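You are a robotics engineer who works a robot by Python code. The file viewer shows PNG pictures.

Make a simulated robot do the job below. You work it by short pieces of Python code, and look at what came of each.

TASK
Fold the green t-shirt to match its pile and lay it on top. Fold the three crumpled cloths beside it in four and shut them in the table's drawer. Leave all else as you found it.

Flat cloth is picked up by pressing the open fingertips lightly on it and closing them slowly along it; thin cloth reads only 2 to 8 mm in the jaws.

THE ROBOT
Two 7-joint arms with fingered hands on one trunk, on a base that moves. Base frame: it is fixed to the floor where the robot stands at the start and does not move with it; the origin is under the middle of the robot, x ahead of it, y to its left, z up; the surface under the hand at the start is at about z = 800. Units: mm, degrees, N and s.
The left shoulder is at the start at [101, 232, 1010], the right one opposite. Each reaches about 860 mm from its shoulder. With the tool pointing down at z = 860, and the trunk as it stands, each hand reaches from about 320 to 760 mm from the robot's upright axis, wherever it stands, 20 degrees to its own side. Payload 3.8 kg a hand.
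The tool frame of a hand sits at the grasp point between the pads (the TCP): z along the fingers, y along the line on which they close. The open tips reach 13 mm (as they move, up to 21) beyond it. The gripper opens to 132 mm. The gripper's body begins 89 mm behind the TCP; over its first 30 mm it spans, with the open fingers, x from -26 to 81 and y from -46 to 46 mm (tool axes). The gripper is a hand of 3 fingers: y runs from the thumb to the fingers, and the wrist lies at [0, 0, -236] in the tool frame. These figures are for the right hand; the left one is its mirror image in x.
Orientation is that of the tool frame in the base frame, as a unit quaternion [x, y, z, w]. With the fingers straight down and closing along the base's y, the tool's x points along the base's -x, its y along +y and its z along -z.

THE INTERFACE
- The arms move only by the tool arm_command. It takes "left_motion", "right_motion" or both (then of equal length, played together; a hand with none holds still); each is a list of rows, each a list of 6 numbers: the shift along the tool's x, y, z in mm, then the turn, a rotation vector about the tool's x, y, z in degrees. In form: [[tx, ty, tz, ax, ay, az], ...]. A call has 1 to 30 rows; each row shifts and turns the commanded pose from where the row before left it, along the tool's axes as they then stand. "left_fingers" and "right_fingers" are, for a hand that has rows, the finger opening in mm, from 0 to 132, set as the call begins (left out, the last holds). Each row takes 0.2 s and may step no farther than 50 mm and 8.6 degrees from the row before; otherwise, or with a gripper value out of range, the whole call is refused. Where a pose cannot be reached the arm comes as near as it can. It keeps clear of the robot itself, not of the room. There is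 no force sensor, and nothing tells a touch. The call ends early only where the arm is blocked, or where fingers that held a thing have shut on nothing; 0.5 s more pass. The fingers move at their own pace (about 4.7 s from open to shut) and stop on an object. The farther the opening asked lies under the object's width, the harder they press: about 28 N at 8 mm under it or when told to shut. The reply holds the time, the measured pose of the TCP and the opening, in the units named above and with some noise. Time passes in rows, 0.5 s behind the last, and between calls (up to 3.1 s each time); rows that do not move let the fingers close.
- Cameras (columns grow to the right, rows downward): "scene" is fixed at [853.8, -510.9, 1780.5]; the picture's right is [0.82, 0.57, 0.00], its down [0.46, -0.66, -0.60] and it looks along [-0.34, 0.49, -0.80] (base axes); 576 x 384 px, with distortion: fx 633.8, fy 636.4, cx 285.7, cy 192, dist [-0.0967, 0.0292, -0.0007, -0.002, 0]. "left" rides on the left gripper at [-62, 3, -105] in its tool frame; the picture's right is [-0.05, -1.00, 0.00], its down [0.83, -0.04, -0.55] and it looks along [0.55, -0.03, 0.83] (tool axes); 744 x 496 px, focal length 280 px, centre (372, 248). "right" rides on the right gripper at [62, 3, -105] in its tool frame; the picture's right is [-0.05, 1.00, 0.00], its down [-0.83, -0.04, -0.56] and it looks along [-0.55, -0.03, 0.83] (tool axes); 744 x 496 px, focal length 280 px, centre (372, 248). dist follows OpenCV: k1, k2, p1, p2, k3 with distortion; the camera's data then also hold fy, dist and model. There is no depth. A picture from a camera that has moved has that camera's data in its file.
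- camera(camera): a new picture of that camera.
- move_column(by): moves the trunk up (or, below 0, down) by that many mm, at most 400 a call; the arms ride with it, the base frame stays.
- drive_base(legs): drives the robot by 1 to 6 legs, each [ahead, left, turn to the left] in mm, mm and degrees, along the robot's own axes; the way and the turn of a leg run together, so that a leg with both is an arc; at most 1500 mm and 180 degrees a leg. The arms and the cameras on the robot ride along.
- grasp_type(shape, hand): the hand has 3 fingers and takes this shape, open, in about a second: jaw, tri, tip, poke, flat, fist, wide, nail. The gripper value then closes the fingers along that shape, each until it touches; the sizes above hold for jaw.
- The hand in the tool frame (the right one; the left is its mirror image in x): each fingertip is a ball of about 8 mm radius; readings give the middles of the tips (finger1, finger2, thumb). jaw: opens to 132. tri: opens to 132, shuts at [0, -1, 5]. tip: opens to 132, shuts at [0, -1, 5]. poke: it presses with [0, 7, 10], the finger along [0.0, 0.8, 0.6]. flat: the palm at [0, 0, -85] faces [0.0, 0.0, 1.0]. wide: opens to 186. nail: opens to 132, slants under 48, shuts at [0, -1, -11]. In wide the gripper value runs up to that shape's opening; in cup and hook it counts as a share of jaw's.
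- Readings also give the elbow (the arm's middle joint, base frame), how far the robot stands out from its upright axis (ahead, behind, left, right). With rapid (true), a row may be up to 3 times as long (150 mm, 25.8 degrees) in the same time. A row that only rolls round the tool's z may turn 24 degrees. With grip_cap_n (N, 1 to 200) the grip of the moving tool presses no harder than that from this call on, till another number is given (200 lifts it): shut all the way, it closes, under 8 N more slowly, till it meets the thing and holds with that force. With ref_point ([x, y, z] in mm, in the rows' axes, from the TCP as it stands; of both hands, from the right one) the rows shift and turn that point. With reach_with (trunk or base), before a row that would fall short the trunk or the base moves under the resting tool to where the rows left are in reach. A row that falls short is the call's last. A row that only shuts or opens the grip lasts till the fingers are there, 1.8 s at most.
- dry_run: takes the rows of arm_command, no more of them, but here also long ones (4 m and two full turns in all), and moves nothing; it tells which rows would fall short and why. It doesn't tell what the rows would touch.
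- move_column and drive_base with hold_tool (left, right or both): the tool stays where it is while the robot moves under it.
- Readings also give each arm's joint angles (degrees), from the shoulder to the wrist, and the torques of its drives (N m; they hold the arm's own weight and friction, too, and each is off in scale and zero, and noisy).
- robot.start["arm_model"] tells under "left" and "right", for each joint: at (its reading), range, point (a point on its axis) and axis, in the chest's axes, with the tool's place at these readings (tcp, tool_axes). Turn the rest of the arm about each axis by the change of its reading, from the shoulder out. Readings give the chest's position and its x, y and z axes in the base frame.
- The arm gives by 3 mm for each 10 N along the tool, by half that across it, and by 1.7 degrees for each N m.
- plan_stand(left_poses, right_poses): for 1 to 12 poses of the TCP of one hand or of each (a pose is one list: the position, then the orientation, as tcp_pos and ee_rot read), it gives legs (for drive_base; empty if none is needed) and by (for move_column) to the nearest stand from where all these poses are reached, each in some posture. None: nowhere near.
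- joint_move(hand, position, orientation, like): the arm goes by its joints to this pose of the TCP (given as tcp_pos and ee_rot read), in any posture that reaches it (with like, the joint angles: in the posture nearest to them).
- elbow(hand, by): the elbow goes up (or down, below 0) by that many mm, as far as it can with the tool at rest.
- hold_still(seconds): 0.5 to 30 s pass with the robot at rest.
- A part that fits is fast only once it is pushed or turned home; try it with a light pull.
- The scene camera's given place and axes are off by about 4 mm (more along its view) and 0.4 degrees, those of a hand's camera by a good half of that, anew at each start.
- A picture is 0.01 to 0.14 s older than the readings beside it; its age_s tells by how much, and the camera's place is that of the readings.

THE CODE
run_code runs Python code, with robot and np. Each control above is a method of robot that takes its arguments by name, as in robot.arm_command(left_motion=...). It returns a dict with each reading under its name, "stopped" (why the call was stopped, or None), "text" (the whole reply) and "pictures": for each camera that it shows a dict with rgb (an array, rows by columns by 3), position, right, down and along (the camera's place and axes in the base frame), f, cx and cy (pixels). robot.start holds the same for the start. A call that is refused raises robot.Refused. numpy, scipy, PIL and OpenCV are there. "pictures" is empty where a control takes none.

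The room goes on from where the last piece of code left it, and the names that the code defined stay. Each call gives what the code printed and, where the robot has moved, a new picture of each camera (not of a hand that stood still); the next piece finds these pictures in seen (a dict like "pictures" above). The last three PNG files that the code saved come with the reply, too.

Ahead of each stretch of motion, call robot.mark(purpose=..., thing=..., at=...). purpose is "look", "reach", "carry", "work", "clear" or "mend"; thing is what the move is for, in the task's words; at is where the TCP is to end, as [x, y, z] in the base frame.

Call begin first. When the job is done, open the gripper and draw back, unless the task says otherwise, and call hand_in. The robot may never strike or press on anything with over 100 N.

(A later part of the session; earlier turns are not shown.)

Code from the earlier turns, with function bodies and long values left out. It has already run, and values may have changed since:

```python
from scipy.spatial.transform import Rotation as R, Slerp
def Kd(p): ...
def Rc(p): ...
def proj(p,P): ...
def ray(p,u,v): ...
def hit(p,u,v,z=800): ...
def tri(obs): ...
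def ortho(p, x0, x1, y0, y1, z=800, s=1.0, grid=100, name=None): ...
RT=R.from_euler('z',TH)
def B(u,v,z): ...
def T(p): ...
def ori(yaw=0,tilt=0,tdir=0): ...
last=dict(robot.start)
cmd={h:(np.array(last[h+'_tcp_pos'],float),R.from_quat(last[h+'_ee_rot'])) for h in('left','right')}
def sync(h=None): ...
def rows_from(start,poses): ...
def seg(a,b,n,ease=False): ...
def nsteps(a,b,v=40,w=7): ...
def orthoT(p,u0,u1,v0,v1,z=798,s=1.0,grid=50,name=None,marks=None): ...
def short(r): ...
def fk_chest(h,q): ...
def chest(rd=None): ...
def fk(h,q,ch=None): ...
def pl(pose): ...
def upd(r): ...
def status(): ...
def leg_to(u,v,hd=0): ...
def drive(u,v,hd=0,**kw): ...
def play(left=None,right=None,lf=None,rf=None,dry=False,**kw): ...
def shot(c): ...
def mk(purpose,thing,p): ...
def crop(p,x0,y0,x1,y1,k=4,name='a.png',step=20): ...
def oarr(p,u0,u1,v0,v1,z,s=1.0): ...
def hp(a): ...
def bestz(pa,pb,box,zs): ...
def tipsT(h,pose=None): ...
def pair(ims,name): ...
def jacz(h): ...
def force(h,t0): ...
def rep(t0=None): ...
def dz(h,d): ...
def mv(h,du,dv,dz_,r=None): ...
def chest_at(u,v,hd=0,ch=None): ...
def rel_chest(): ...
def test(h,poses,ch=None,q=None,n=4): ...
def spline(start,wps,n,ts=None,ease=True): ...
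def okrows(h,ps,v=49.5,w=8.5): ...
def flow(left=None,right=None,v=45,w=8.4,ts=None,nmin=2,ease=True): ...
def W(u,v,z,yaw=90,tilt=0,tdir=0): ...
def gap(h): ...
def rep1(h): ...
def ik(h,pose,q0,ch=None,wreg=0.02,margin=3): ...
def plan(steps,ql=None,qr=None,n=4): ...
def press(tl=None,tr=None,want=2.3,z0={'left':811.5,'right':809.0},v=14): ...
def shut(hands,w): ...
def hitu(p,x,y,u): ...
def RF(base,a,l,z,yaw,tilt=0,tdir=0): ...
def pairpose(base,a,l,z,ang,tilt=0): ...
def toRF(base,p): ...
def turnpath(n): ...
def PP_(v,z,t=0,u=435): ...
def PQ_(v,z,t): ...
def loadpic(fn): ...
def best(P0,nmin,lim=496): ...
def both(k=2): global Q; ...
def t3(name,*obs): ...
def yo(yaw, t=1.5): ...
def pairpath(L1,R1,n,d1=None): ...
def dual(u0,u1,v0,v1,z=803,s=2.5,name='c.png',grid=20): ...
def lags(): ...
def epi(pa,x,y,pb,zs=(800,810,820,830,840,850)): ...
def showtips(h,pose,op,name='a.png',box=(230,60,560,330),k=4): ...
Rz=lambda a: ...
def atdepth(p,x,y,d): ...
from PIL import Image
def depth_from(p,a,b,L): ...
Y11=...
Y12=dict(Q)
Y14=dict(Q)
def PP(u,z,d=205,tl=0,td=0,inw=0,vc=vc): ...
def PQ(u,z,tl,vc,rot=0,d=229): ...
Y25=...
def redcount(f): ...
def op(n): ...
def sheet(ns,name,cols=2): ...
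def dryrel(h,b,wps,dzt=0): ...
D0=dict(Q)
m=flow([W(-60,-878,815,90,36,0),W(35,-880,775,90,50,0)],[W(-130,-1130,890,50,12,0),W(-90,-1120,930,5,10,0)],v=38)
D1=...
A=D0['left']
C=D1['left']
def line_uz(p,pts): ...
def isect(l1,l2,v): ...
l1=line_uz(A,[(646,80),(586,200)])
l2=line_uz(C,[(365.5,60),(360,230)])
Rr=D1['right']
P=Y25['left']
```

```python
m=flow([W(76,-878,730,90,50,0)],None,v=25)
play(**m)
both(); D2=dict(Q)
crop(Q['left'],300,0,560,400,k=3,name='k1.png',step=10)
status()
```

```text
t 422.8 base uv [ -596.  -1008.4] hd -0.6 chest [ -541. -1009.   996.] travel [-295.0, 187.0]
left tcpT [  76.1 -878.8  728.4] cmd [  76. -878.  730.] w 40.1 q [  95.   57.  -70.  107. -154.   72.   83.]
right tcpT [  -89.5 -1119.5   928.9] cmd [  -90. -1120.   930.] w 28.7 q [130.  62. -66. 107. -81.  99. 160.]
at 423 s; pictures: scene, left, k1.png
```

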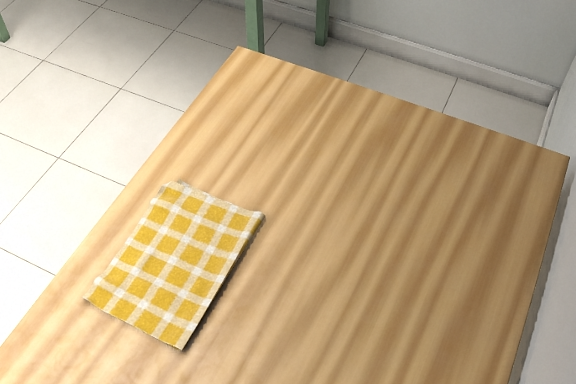

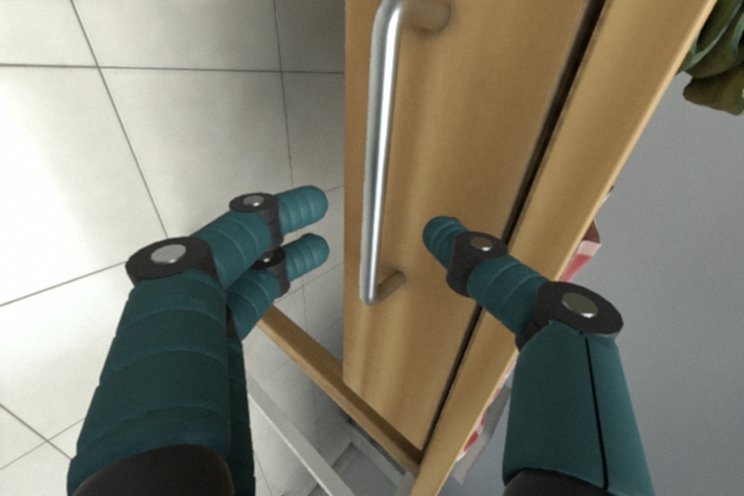

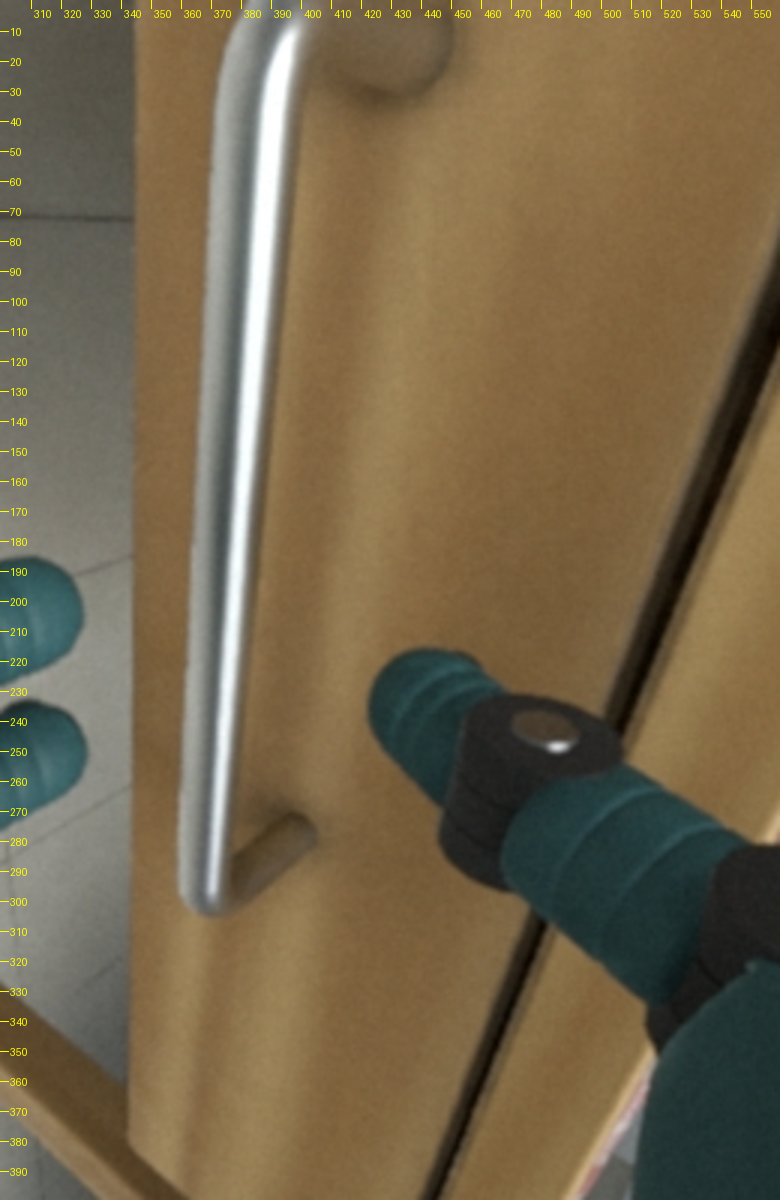

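```python
E=D2['left']
t3('right bend outer',(C,362,252.5),(E,370,304.5))
t3('right bend outer3',(A,581,222),(C,362,252.5),(E,370,304.5))
t3('right foot',(C,386,236),(E,398.5,277))
t3('drawer top right',(C,408,397),(E,423,450))
l3=line_uz(E,[(383,80),(370,260)]); print([isect(l2,l3,v) for v in(-830,-880,-930)],[isect(l1,l3,v) for v in(-830,-880,-930)])
for z in (705,710,715): print(z,np.round(T(hit(E,373,220,z)),1))
print('tip thickness ratio', )
```

```text
right bend outer [ 103.5 -955.5  708.7] [[0.0, 0.0], [-0.0, 0.0]]
right bend outer3 [ 106.2 -957.7  708.6] [[-3.2, -1.4], [1.9, 0.8], [2.2, 0.1]]
right foot [ 143.8 -958.1  704.1] [[0.2, -0.1], [-0.3, 0.1]]
drawer top right [  142.1 -1170.3   763.1] [[1.7, -0.6], [-2.0, 0.7]]
[array([ 91.9, 716.7]), array([ 94.9, 713.7]), array([ 98. , 710.6])] [array([-329.1, 1045.5]), array([-339. , 1052.5]), array([-348.8, 1059.5])]
705 [ 105.9 -892.5  705. ]
710 [  99.6 -888.2  710. ]
715 [  93.2 -883.9  715. ]
tip thickness ratio
at 423 s; pictures: none, as the robot has not moved
```

```python
G=W(105,-878,707.5,90,55,0)
m=flow([G],None,v=14)
pull=seg(G,W(-190,-878,707.5,90,55,0),10)
print(play(m['left']+pull,dry=True))
mk('reach',"table's drawer handle",G[0])
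play(**m,lf=30)
play(left=[G]*5,lf=0)
lags(); print(gap('left'))
both()
crop(Q['left'],250,100,560,400,k=3,name='k1.png',step=10)
```

```text
dry: left hand would fall short: row 13, 14 (row 13: joint 3, 4, 7 at its end (1 is at the shoulder); short by 17.0 mm and 0.0 degrees; the last pose is in reach with the trunk moved by 50.0 mm; with reach_with the robot looks for a place from which the rows are in reach)
False
left lag -2.3 [ 105.  -878.1  705.2] [[-11.7, 12.2, 5.2], [12.1, 12.6, 5.4], [0.2, -11.2, 1.8]] 10.0
right lag -1.3 [  -89.5 -1119.5   928.7] [[12.4, 21.7, 4.8], [-12.3, 22.3, 5.1], [0.0, -23.4, 4.0]] 28.7
23.6
at 427 s; pictures: scene, left, k1.png
```

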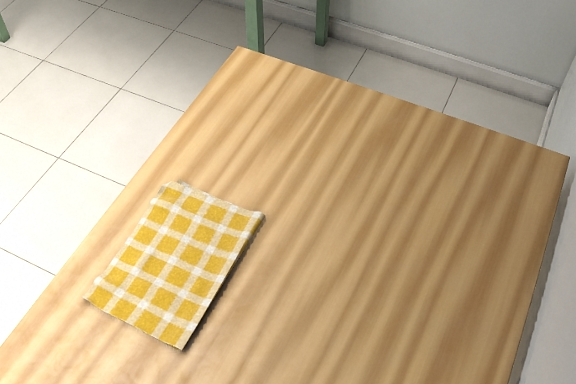

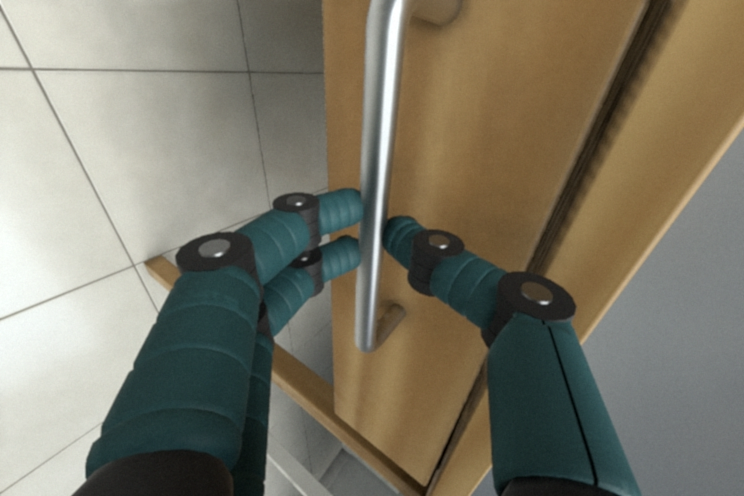

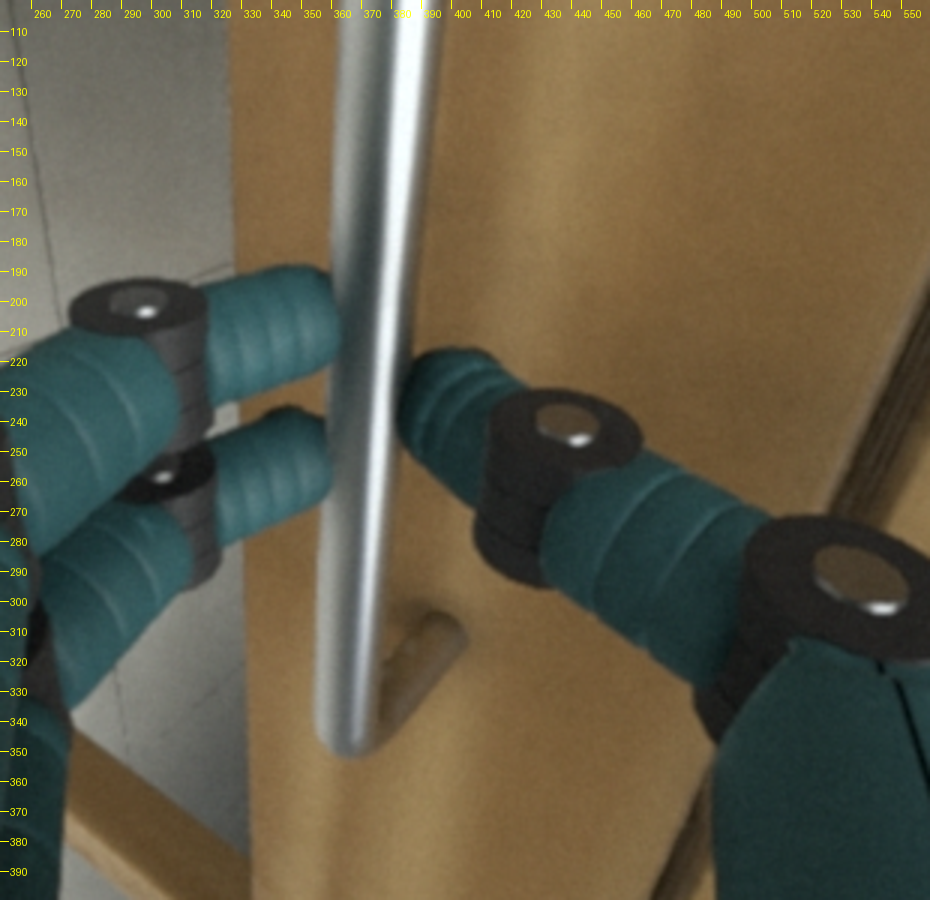

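```python
mk('work',"table's drawer",B(-105,-875,707))
P1=W(-105,-875,707,90,55,0)
ps=seg(cmd['left'],P1,12,ease=True)
if play(ps,dry=True):
    r=play(ps); print(r['stopped']); lags(); status()
    both(); D3=dict(Q)
```

```text
dry: every row is in reach
None
left lag -0.2 [-104.6 -877.   706.8] [[-11.7, 11.5, 5.1], [11.7, 10.9, 5.2], [-0.1, -11.0, 2.0]] 10.0
right lag -1.5 [  -89.4 -1119.9   928.5] [[12.4, 21.7, 4.8], [-12.3, 22.3, 5.1], [0.0, -23.4, 4.0]] 28.7
t 429.4 base uv [ -596.1 -1008.5] hd -0.6 chest [ -541. -1009.   997.] travel [-295.0, 187.0]
left tcpT [-104.6 -877.   706.8] cmd [-105. -875.  707.] w 10.0 q [ 134.   44. -135.  139. -164.   90.  149.]
right tcpT [  -89.4 -1119.9   928.5] cmd [  -90. -1120.   930.] w 28.7 q [130.  62. -67. 107. -81.  99. 160.]
at 429 s; pictures: scene, left
```

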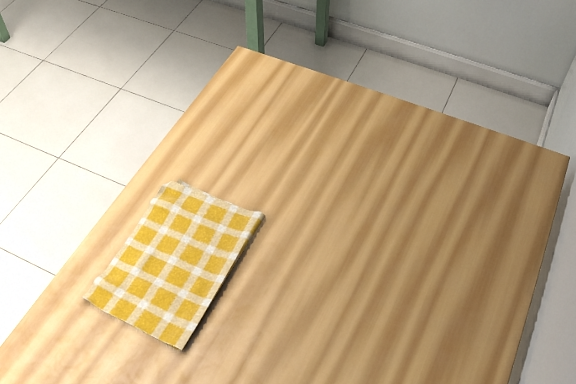

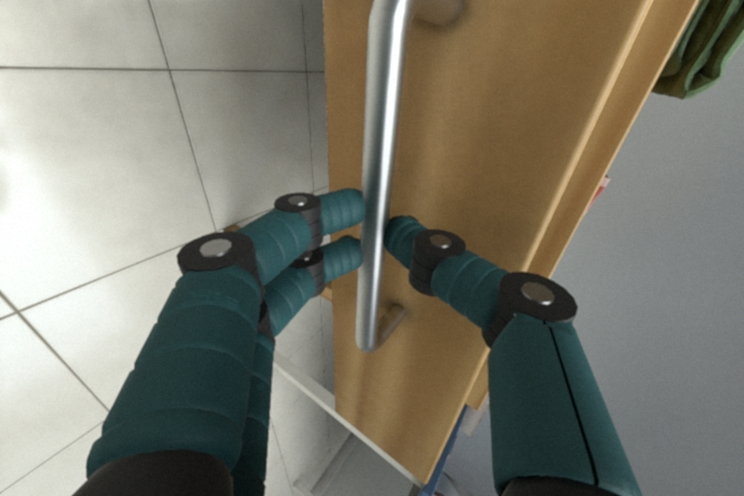

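```python
Image.fromarray(Q['right']['rgb']).resize((1488,992),Image.BICUBIC).save('k1.png')
```

```text
at 429 s; pictures: k1.png
```

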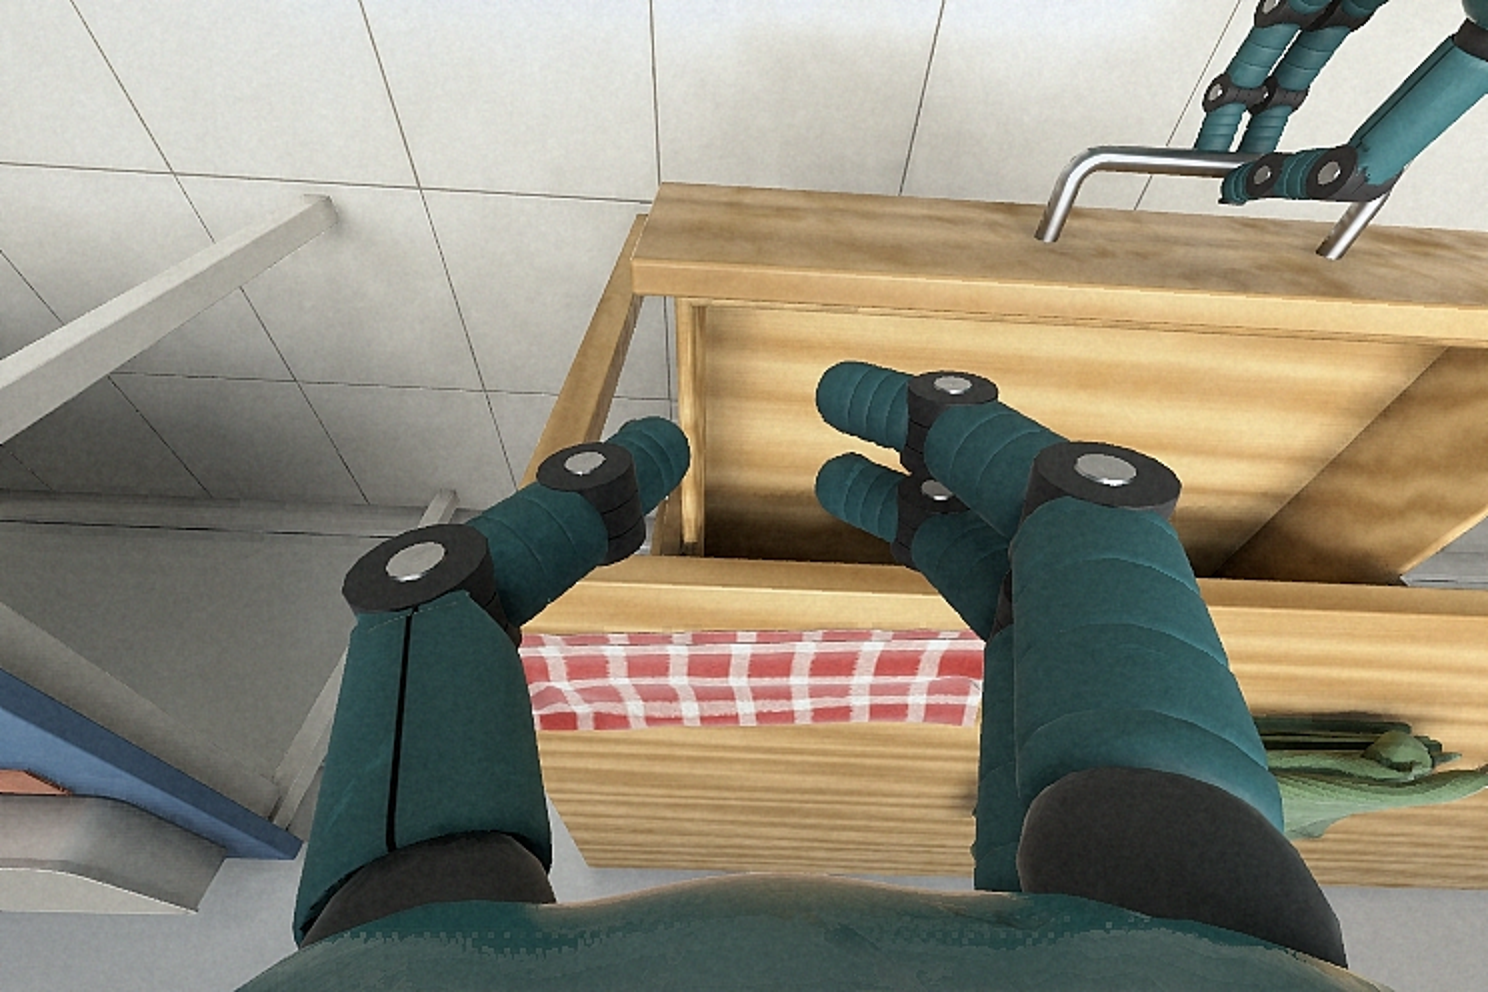

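```python
mk('work',"table's drawer",B(-215,-875,707))
r=upd(robot.drive_base(legs=[[-110,2.5,0]])); print(r['stopped']); sync()
status(); print(last['left_fingertips'],last['left_width'])
both(); D4=dict(Q)
Image.fromarray(Q['right']['rgb']).resize((1488,992),Image.BICUBIC).save('k1.png')
```

```text
None
t 430.9 base uv [ -711.9 -1005.6] hd -0.6 chest [ -652. -1006.   997.] travel [-295.0, 187.0]
left tcpT [-217.3 -875.1  706.8] cmd [-217.3 -875.1  706.8] w 9.4 q [ 134.   44. -135.  140. -164.   90.  149.]
right tcpT [ -201.3 -1116.3   929.1] cmd [ -201.3 -1116.3   929.1] w 28.7 q [130.  62. -67. 107. -81.  99. 160.]
[[-12.0, 10.5, 3.6], [11.7, 10.9, 5.2], [-0.1, -11.0, 2.0]] 9.4
at 431 s; pictures: scene, right, left, k1.png
```

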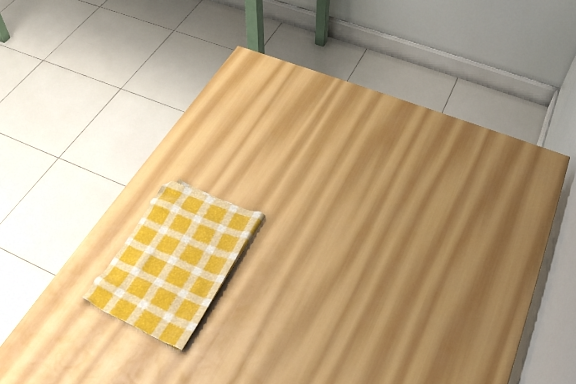

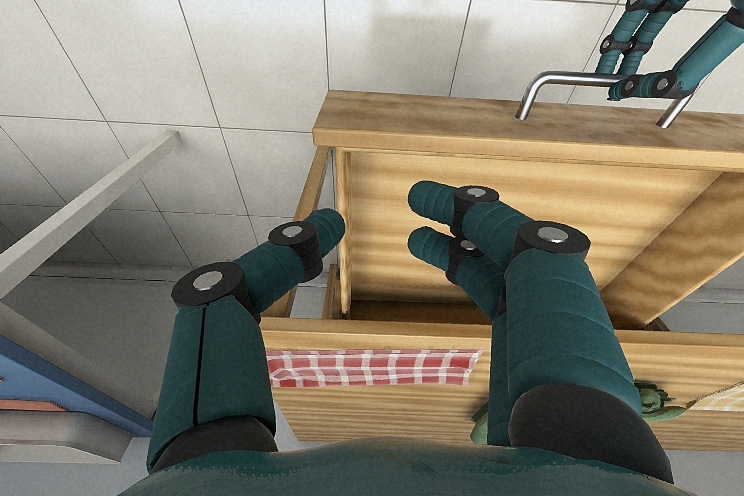

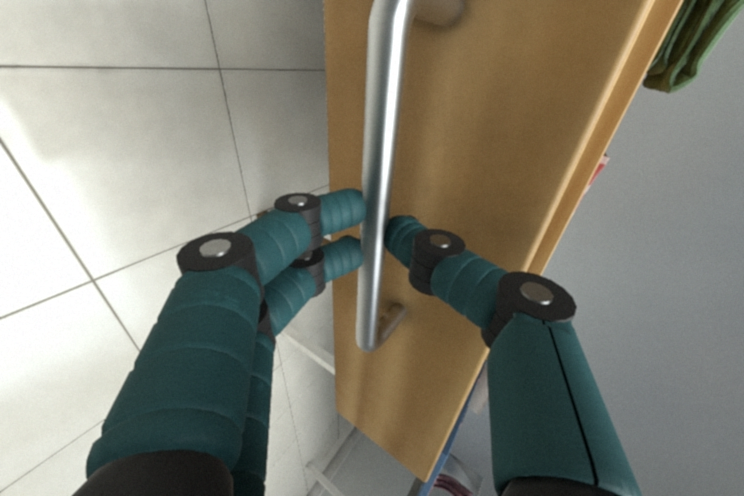

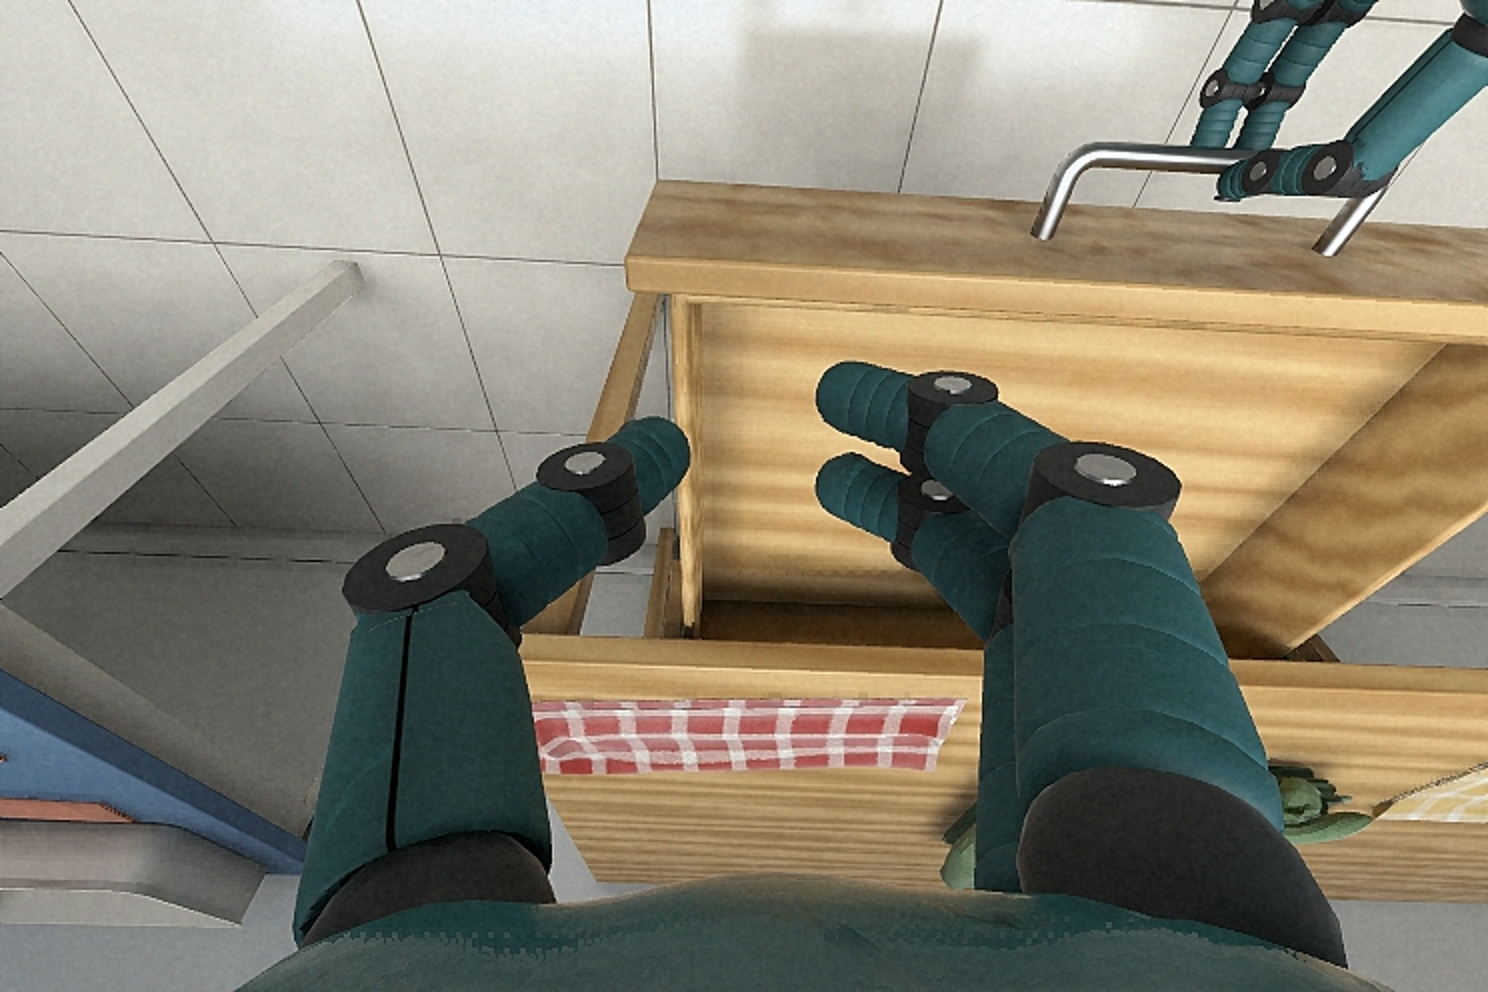

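```python
Rr=D4['right']; print(T(Rr['position']))
crop(Rr,300,120,700,350,k=4,name='k1.png',step=10)
for nm,x,y,z in (('front top outer R',313,128,763),('front top inner R',314,145,763),('front top outer L',740,152,763),('front top inner L',740,169,763),('front bottom R',329,91,638),('table top edge',330,333,799),('table low edge',330,320,768),('table top edge',640,341,799)):
    print(nm,np.round(T(hit(Rr,x,y,z)),1))
for z in (640,648,656): print(z,[np.round(T(hit(Rr,x,y,z)),0).tolist() for x,y in((351,151),(722,173),(351,300),(604,291))])
```

```text
[ -280.75218272 -1119.21023132  1021.1       ]
front top outer R [ -181.1 -1169.8   763. ]
front top inner R [ -165.3 -1170.5   763. ]
front top outer L [-175.4 -763.5  763. ]
front top inner L [-158.3 -746.7  763. ]
front bottom R [ -178.8 -1169.8   638. ]
table top edge [  119.3 -1169.6   799. ]
table low edge [  132.4 -1173.9   768. ]
table top edge [ 121.1 -673.1  799. ]
640 [[-104.0, -1143.0, 640.0], [-93.0, -590.0, 640.0], [254.0, -1148.0, 640.0], [195.0, -590.0, 640.0]]
648 [[-107.0, -1143.0, 648.0], [-97.0, -601.0, 648.0], [243.0, -1147.0, 648.0], [185.0, -601.0, 648.0]]
656 [[-111.0, -1142.0, 656.0], [-101.0, -612.0, 656.0], [231.0, -1147.0, 656.0], [175.0, -612.0, 656.0]]
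at 431 s; pictures: k1.png
```

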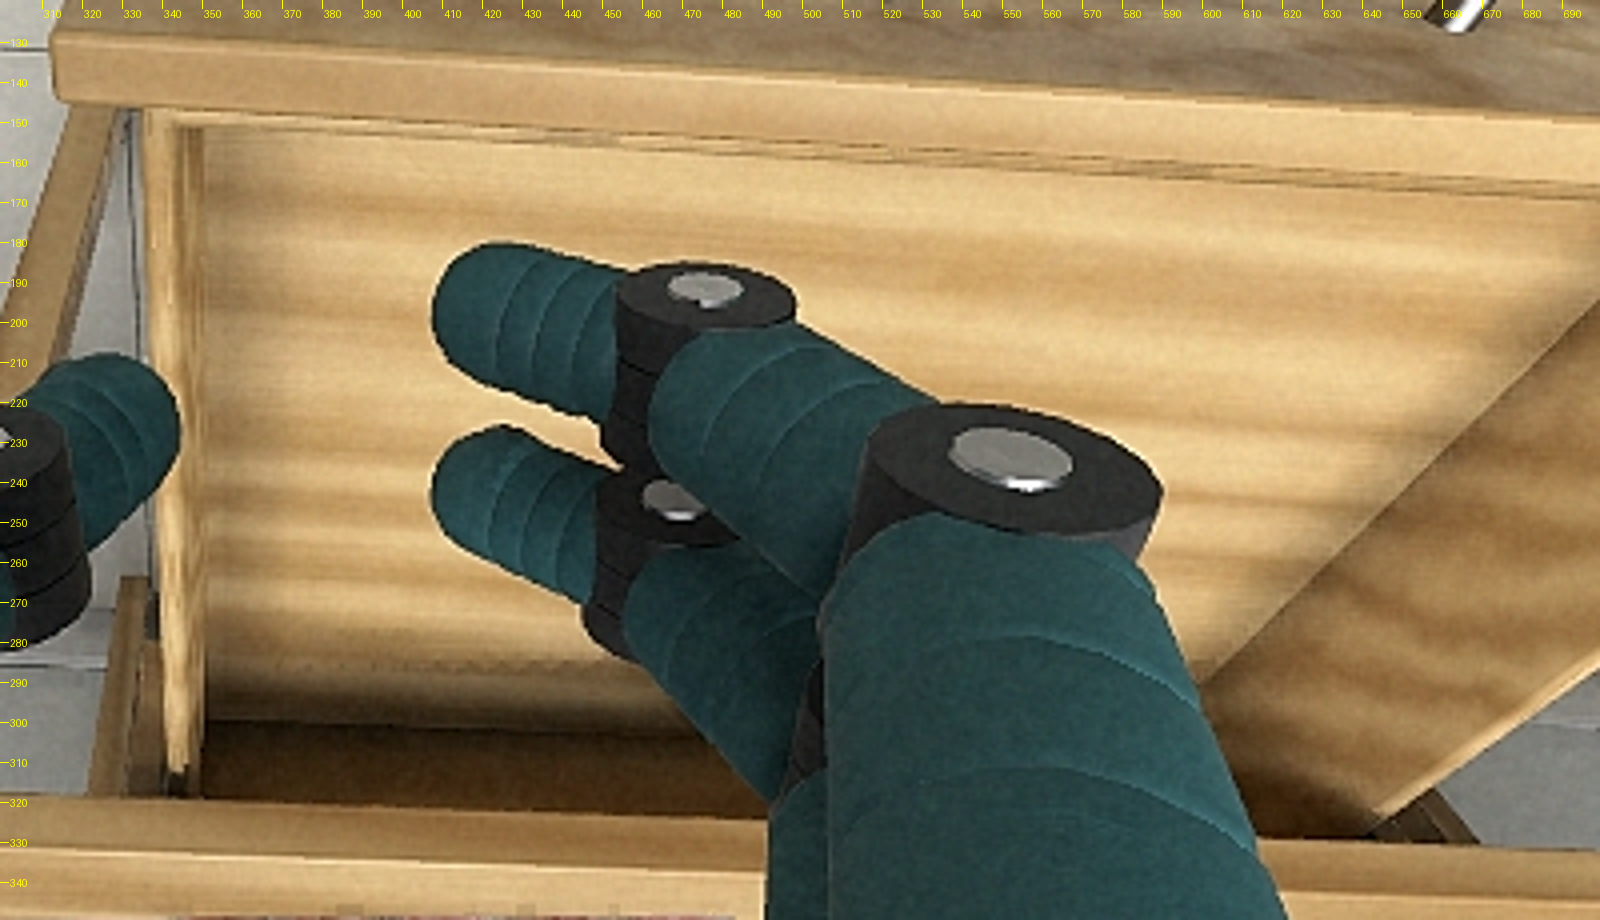

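```python
u0,v0,z0=T(cmd['left'][0])
P1=W(u0-14,v0,z0,90,46,0);P2=W(u0-28,v0,z0,90,38,0)
a=seg(cmd['left'],P1,3);b=seg(P1,P2,3)
if play(a+b,dry=True):
    mk('work',"table's drawer",P2[0])
    play(a); lag=T(last['left_tcp_pos'])-T(cmd['left'][0]); print(np.round(lag,1),last['left_fingertips'],last['left_width'])
    if lag[0]<2.0:
        play(b); lag=T(last['left_tcp_pos'])-T(cmd['left'][0]); print(np.round(lag,1),last['left_fingertips'],last['left_width'])
    both(); D5=dict(Q)
    pair([crop(D4['right'],480,40,744,200,k=3,name=None),crop(Q['right'],480,40,744,200,k=3,name=None)],'k1.png')
```

```text
dry: every row is in reach
[ 0.3 -0.4  0.9] [[-12.0, 10.5, 3.6], [11.7, 10.9, 5.2], [-0.1, -11.0, 2.0]] 9.4
[1.7 0.  6.2] [[-11.8, -0.1, -0.3], [11.9, -0.7, 0.9], [-0.7, -7.0, 0.8]] 6.0
at 433 s; pictures: scene, left, k1.png
```

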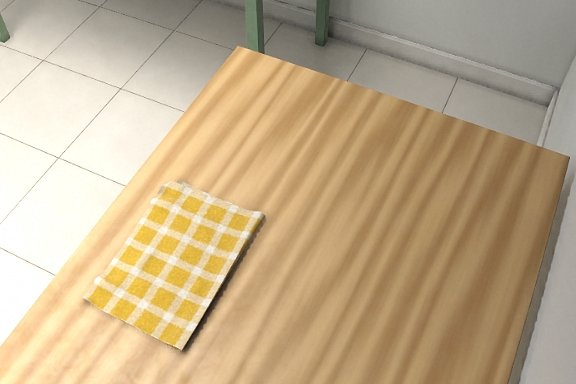

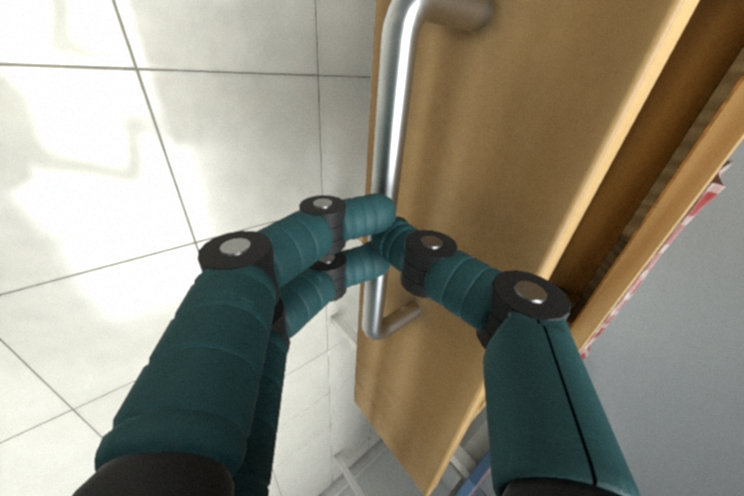

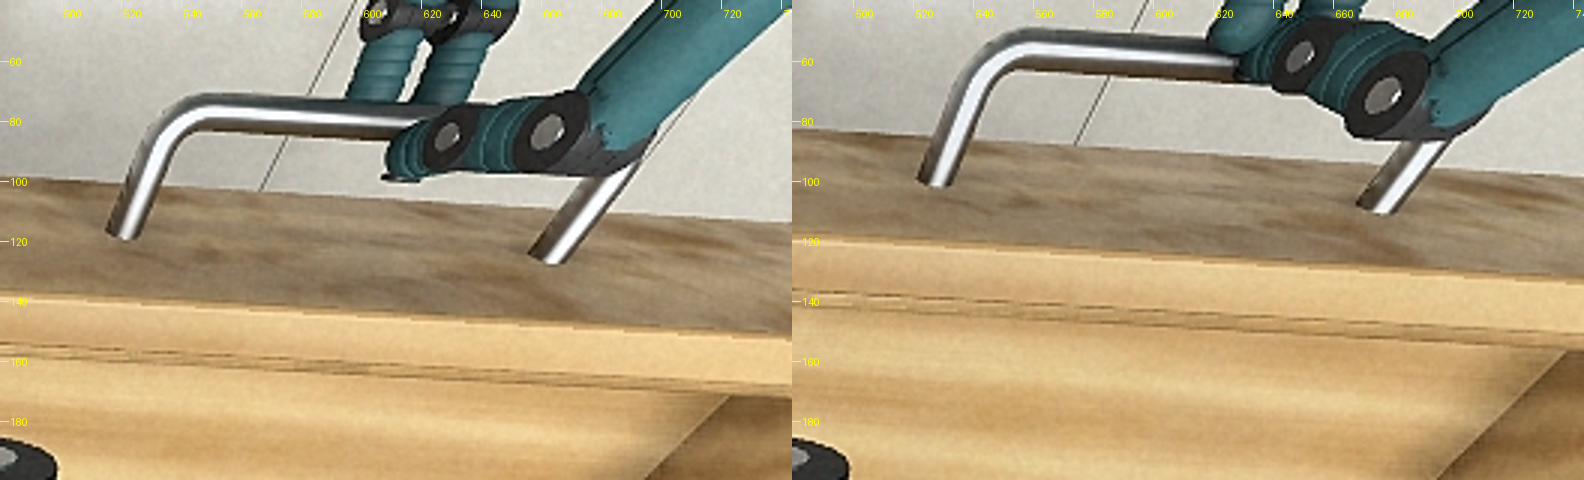

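```python
mk('clear',"table's drawer",B(-240,-875,800))
sync('left')
m=flow([W(-246,-875,745,90,35,0),W(-225,-880,830,80,25,0)],None,v=36)
if play(**m,dry=True): play(**m,lf=30)
status()
both(); D6=dict(Q)
orthoT(D3['right'],100,400,-1400,-850,z=802,s=2.4,grid=20,name='k1.png')
CHrel=rel_chest()
for b in [(-375,-1210,0),(-375,-1180,0)]:
    plan([((-712,-1005,0),W(-712+305-b[0],-1005-1110-b[1],900,0,4,180),W(-712+185-b[0],-1005-1110-b[1],900,0,4,0)),(b,W(305,-1110,900,0,4,180),W(185,-1110,900,0,4,0)),(b,W(305,-1110,810,0,4,180),W(185,-1110,810,0,4,0)),(b,W(305,-1110,1030,0,4,180),W(185,-1110,1030,0,4,0))])
```

```text
dry: every row is in reach
t 434.8 base uv [ -708.8 -1004.7] hd -0.4 chest [ -652. -1005.   997.] travel [-295.0, 187.0]
left tcpT [-224.9 -880.2  823. ] cmd [-225. -880.  830.] w 27.7 q [ 151.   68. -112.  133. -101.   65.   88.]
right tcpT [ -201.5 -1115.7   929.2] cmd [ -201.3 -1116.3   929.1] w 28.7 q [130.  62. -67. 108. -81.  99. 160.]
(-712, -1005, 0) | l [ -32 -905  900] q[137  27 -96  21 -66 102 -67] e0/0 | r [-152 -905  900] q[136  22 -73  60 -84  98 158] e0/0 
(-375, -1210, 0) | l [  305 -1110   900] q[137  27 -96  21 -66 102 -67] e0/0 | r [  185 -1110   900] q[136  22 -73  60 -84  98 158] e0/0 
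(-375, -1210, 0) | l [  305 -1110   810] q[130  32 -97  36 -67  91 -60] e0/0 | r [  185 -1110   810] q[128  22 -77  66 -88  90 161] e0/0 
(-375, -1210, 0) | l [  305 -1110  1030] q[146  25 -75  11 -87 111 -71] e23/23 | r [  185 -1110  1030] q[150  16 -70  36 -81 110 146] e0/0 
(-712, -1005, 0) | l [ -32 -935  900] q[137  20 -95  11 -67 103 -69] e3/3 | r [-152 -935  900] q[135  28 -73  67 -83  98 159] e0/0 
(-375, -1180, 0) | l [  305 -1110   900] q[137  20 -94  11 -68 103 -69] e3/3 | r [  185 -1110   900] q[135  28 -73  67 -83  98 159] e0/0 
(-375, -1180, 0) | l [  305 -1110   810] q[130  26 -95  29 -68  92 -60] e0/0 | r [  185 -1110   810] q[127  28 -76  72 -88  90 162] e0/0 
(-375, -1180, 0) | l [  305 -1110  1030] q[146  23 -68  11 -93 111 -68] e27/27 | r [  185 -1110  1030] q[148  23 -70  47 -80 110 149] e0/0
at 435 s; pictures: scene, left, k1.png
```

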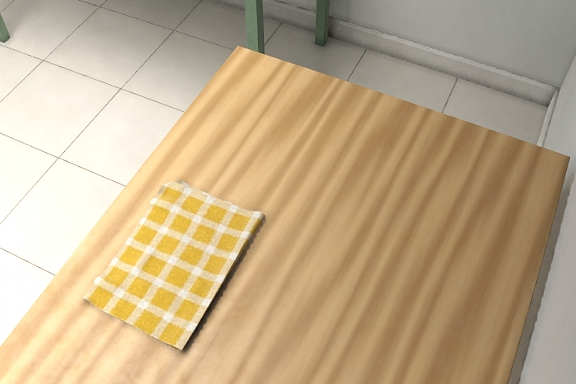

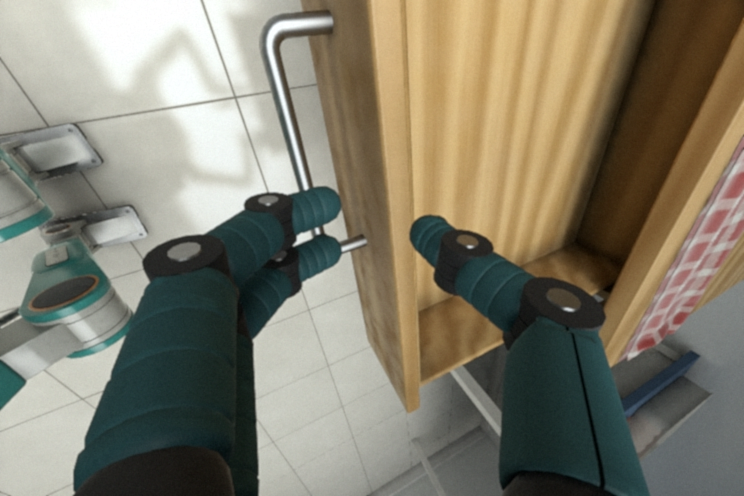

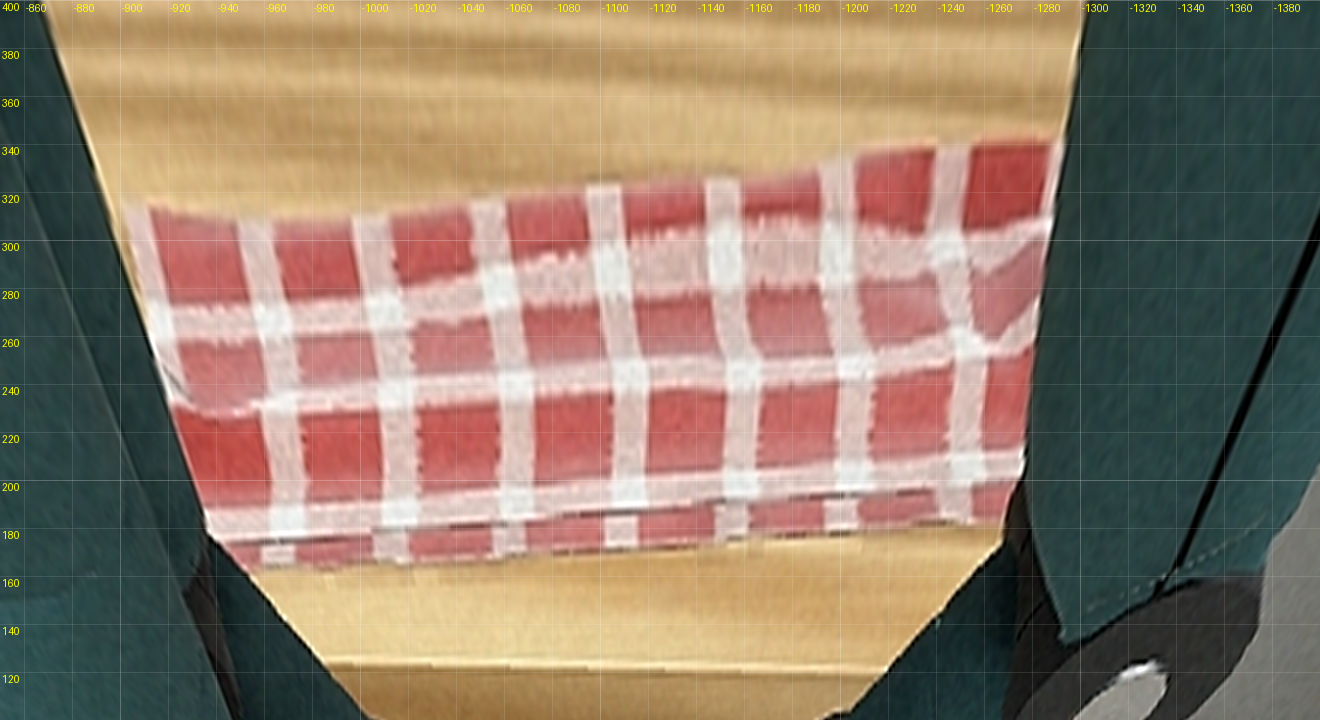

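```python
b=(-365,-1215)
x,y,hd=last['robot x, y, heading']; b0=T([x,y,0]); du,dv=b0[0]-b[0],b0[1]-b[1]
def LR(uL,uR,v,z,sp,yaw=0,t=1.5):
    # one behind the other, wrists spread by sp degrees each
    a=RT*R.from_euler('z',yaw,degrees=True)
    oL=(a*R.from_euler('y',sp,degrees=True)*a.inv())*yo(yaw,t); oR=(a*R.from_euler('y',-sp,degrees=True)*a.inv())*yo(yaw,t)
    return (B(uL,v,z),oL),(B(uR,v,z),oR)
print(T(LR(0,0,0,0,5)[0][1].apply([0,0,1])))
for sp in (0,3,6):
    L0,R0=LR(290+du,150+du,-1110+dv,900,0); L1,R1=LR(310+du,198+du,-1110+dv,812,sp)
    m=flow([W(-120,-880,880,40,12,0),L0,L1],[W(-200,-1040,915,3,5,0),R0,R1],v=45)
    print(sp,len(m['left'])); play(**m,dry=True)
```

```text
[-0.08712588  0.02617695 -0.99585333]
0 16
dry: right hand would fall short: row 14, 15, 16 (row 14: the arm would meet the other arm; short by 10.0 mm and 0.0 degrees; another posture of the arm reaches the last pose; with reach_with the robot looks for a place from which the rows are in reach)
3 16
dry: every row is in reach
6 16
dry: left hand would fall short: row 16 (row 16: the arm would meet the other arm; short by 17.0 mm and 1.0 degrees; another posture of the arm reaches the last pose; with reach_with the robot looks for a place from which the rows are in reach)
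right hand would fall short: row 16 (row 16: the arm would meet the other arm; short by 8.0 mm and 0.0 degrees; another posture of the arm reaches the last pose; with reach_with the robot looks for a place from which the rows are in reach)
at 435 s; pictures: scene
```

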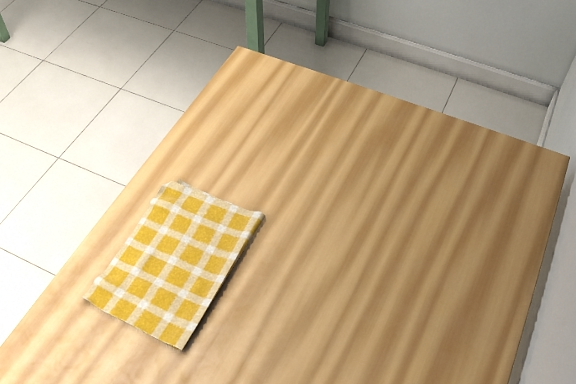

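```python
p=D3['right']
print('blue leg',np.round(T(hit(p,163,104,0))),'far leg',np.round(T(hit(p,222,248,0))),'wood leg',np.round(T(hit(D1['right'],325,108,0))))
for z in (720,760,800): print(z,'blue edge',np.round(T(hit(p,150,424,z))),np.round(T(hit(p,0,345,z))))
p=Y14['left']
crop(Y12['left'],280,320,460,480,k=6,name='k1.png')
def LR2(uL,uR,v,z,sp,yaw=180,t=1.5):
    # left near, right far
    oL=RT*R.from_euler('y',-sp,degrees=True)*RT.inv()*yo(yaw,t); oR=RT*R.from_euler('y',sp,degrees=True)*RT.inv()*yo(yaw,t)
    return (B(uL,v,z),oL),(B(uR,v,z),oR)
print(T(LR2(0,0,0,0,5)[0][1].apply([0,0,1])))
for b in [(-220,-1460,45),(-200,-1470,50)]:
    plan([((-709,-1005,0),W(-709+520,-1005+40,900,110,0,0),W(-709+560,-1005-100,930,70,0,0)),(b,*LR2(190,320,-1110,900,3)),(b,*LR2(198,310,-1110,810,3)),(b,*LR2(198,310,-1110,1020,3)),(b,*PP(110,1020,112,0,0,3,vc=-990)),(b,*PP(110,840,112,10,0,3,vc=-990)),(b,*PP(-80,676,112,20,0,3,vc=-990))])
```

```text
blue leg [  165. -1824.     0.] far leg [  844. -1847.    -0.] wood leg [  154. -1276.     0.]
720 blue edge [ 1085. -1918.   720.] [  460. -1940.   720.]
760 blue edge [  918. -1813.   760.] [  377. -1831.   760.]
800 blue edge [  751. -1707.   800.] [  293. -1722.   800.]
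[ 0.08712588 -0.02617695 -0.99585333]
(-709, -1005, 0) | l [-189 -965  900] q[ 151   50 -101   91  -60   81   86] e0/0 | r [ -149 -1105   930] q[129  53 -66  84 -79 106  82] e0/0 
(-220, -1460, 45) | l [  190 -1110   900] q[ 152   37 -103   78  -56   77  110] e0/0 | r [  320 -1110   900] q[126  48 -66  62 -85 106  -1] e0/0 
(-220, -1460, 45) | l [  198 -1110   810] q[ 145   34 -106   80  -61   68  112] e0/0 | r [  310 -1110   810] q[117  48 -68  70 -88  98   3] e0/0 
(-220, -1460, 45) | l [  198 -1110  1020] q[159  33 -99  60 -50  94 103] e0/0 | r [  310 -1110  1020] q[145  43 -81  45 -72 112  -9] e0/0 
(-220, -1460, 45) | l [ 110 -934 1020] q[149  51 -90  57 -63 106  -5] e0/0 | r [  110 -1046  1020] q[155  33 -88  63 -59  97 110] e0/0 
(-220, -1460, 45) | l [ 110 -934  840] q[132  64 -92  88 -72  74   6] e0/0 | r [  110 -1046   840] q[146  31 -98  84 -74  79 125] e0/0 
(-220, -1460, 45) | l [ -80 -934  676] q[ 111   96 -103  123  -95   40    8] e0/0 | r [  -80 -1046   676] q[ 140   -7 -106   72  -83   75  151] e0/0 
(-709, -1005, 0) | l [-189 -965  900] q[ 151   50 -101   91  -60   81   86] e0/0 | r [ -149 -1105   930] q[129  53 -66  84 -79 106  82] e0/0 
(-200, -1470, 50) | l [  190 -1110   900] q[ 152   34 -101   77  -55   78  107] e0/0 | r [  320 -1110   900] q[123  55 -65  71 -83 107   6] e0/0 
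(-200, -1470, 50) | l [  198 -1110   810] q[ 145   31 -105   79  -61   69  110] e0/0 | r [  310 -1110   810] q[115  55 -67  78 -87  98   9] e0/0 
(-200, -1470, 50) | l [  198 -1110  1020] q[159  30 -97  58 -50  94 100] e0/0 | r [  310 -1110  1020] q[143  52 -79  57 -71 112   0] e0/0 
(-200, -1470, 50) | l [ 110 -934 1020] q[149  45 -90  52 -63 106  -9] e0/0 | r [  110 -1046  1020] q[155  37 -87  69 -59  97 116] e0/0 
(-200, -1470, 50) | l [ 110 -934  840] q[132  59 -91  84 -71  75   2] e0/0 | r [  110 -1046   840] q[145  34 -97  88 -75  80 130] e0/0 
(-200, -1470, 50) | l [ -80 -934  676] q[ 111   91 -101  119  -92   41    2] e0/0 | r [  -80 -1046   676] q[ 138   -5 -105   72  -84   77  154] e0/0
at 435 s; pictures: k1.png
```

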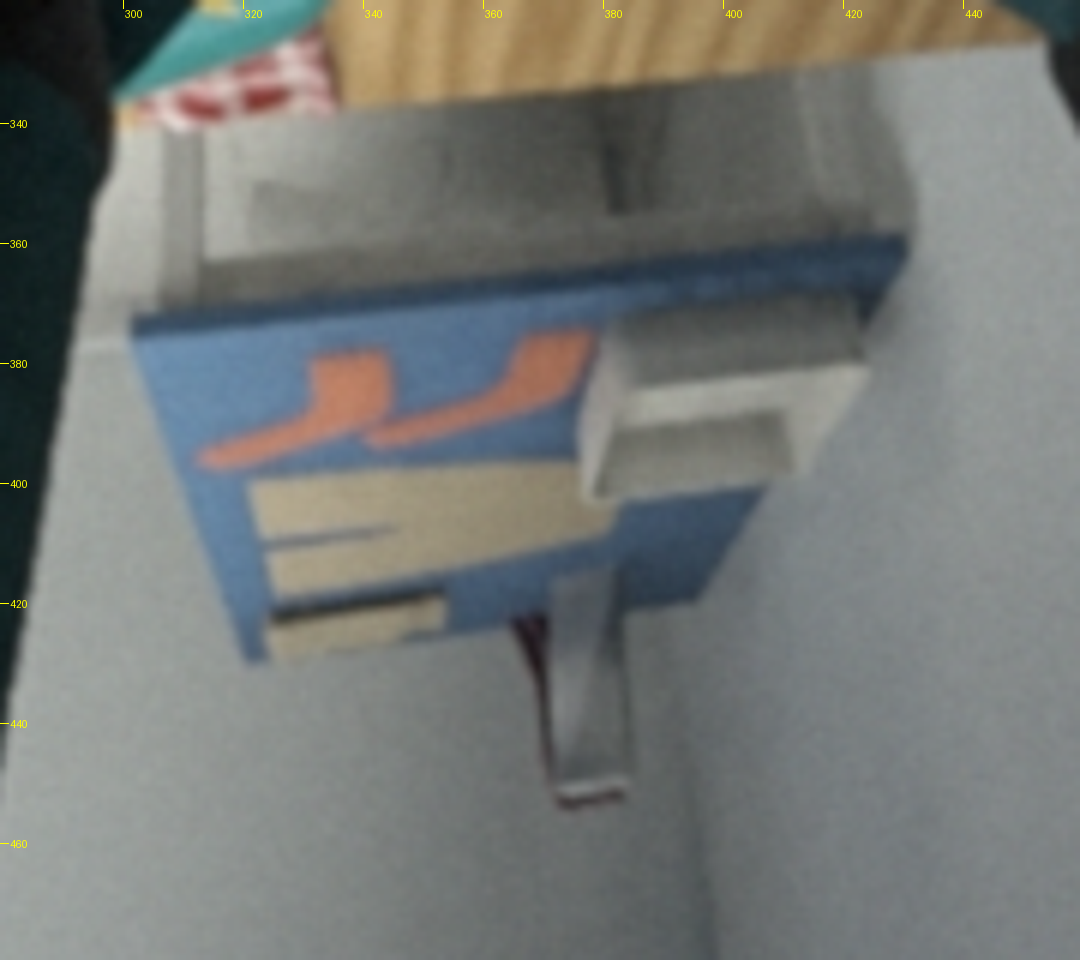

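```python
a=crop(Y11['right'],540,35,744,145,k=7,name=None,step=20)
b_=crop(loadpic('pics/278_right.png'),590,320,744,470,k=5,name=None,step=20)
c=crop(loadpic('pics/275_right.png'),500,280,744,496,k=4,name=None,step=20)
a.save('k1.png'); pair([b_,c],'k2.png')
```

```text
at 435 s; pictures: k1.png, k2.png
```

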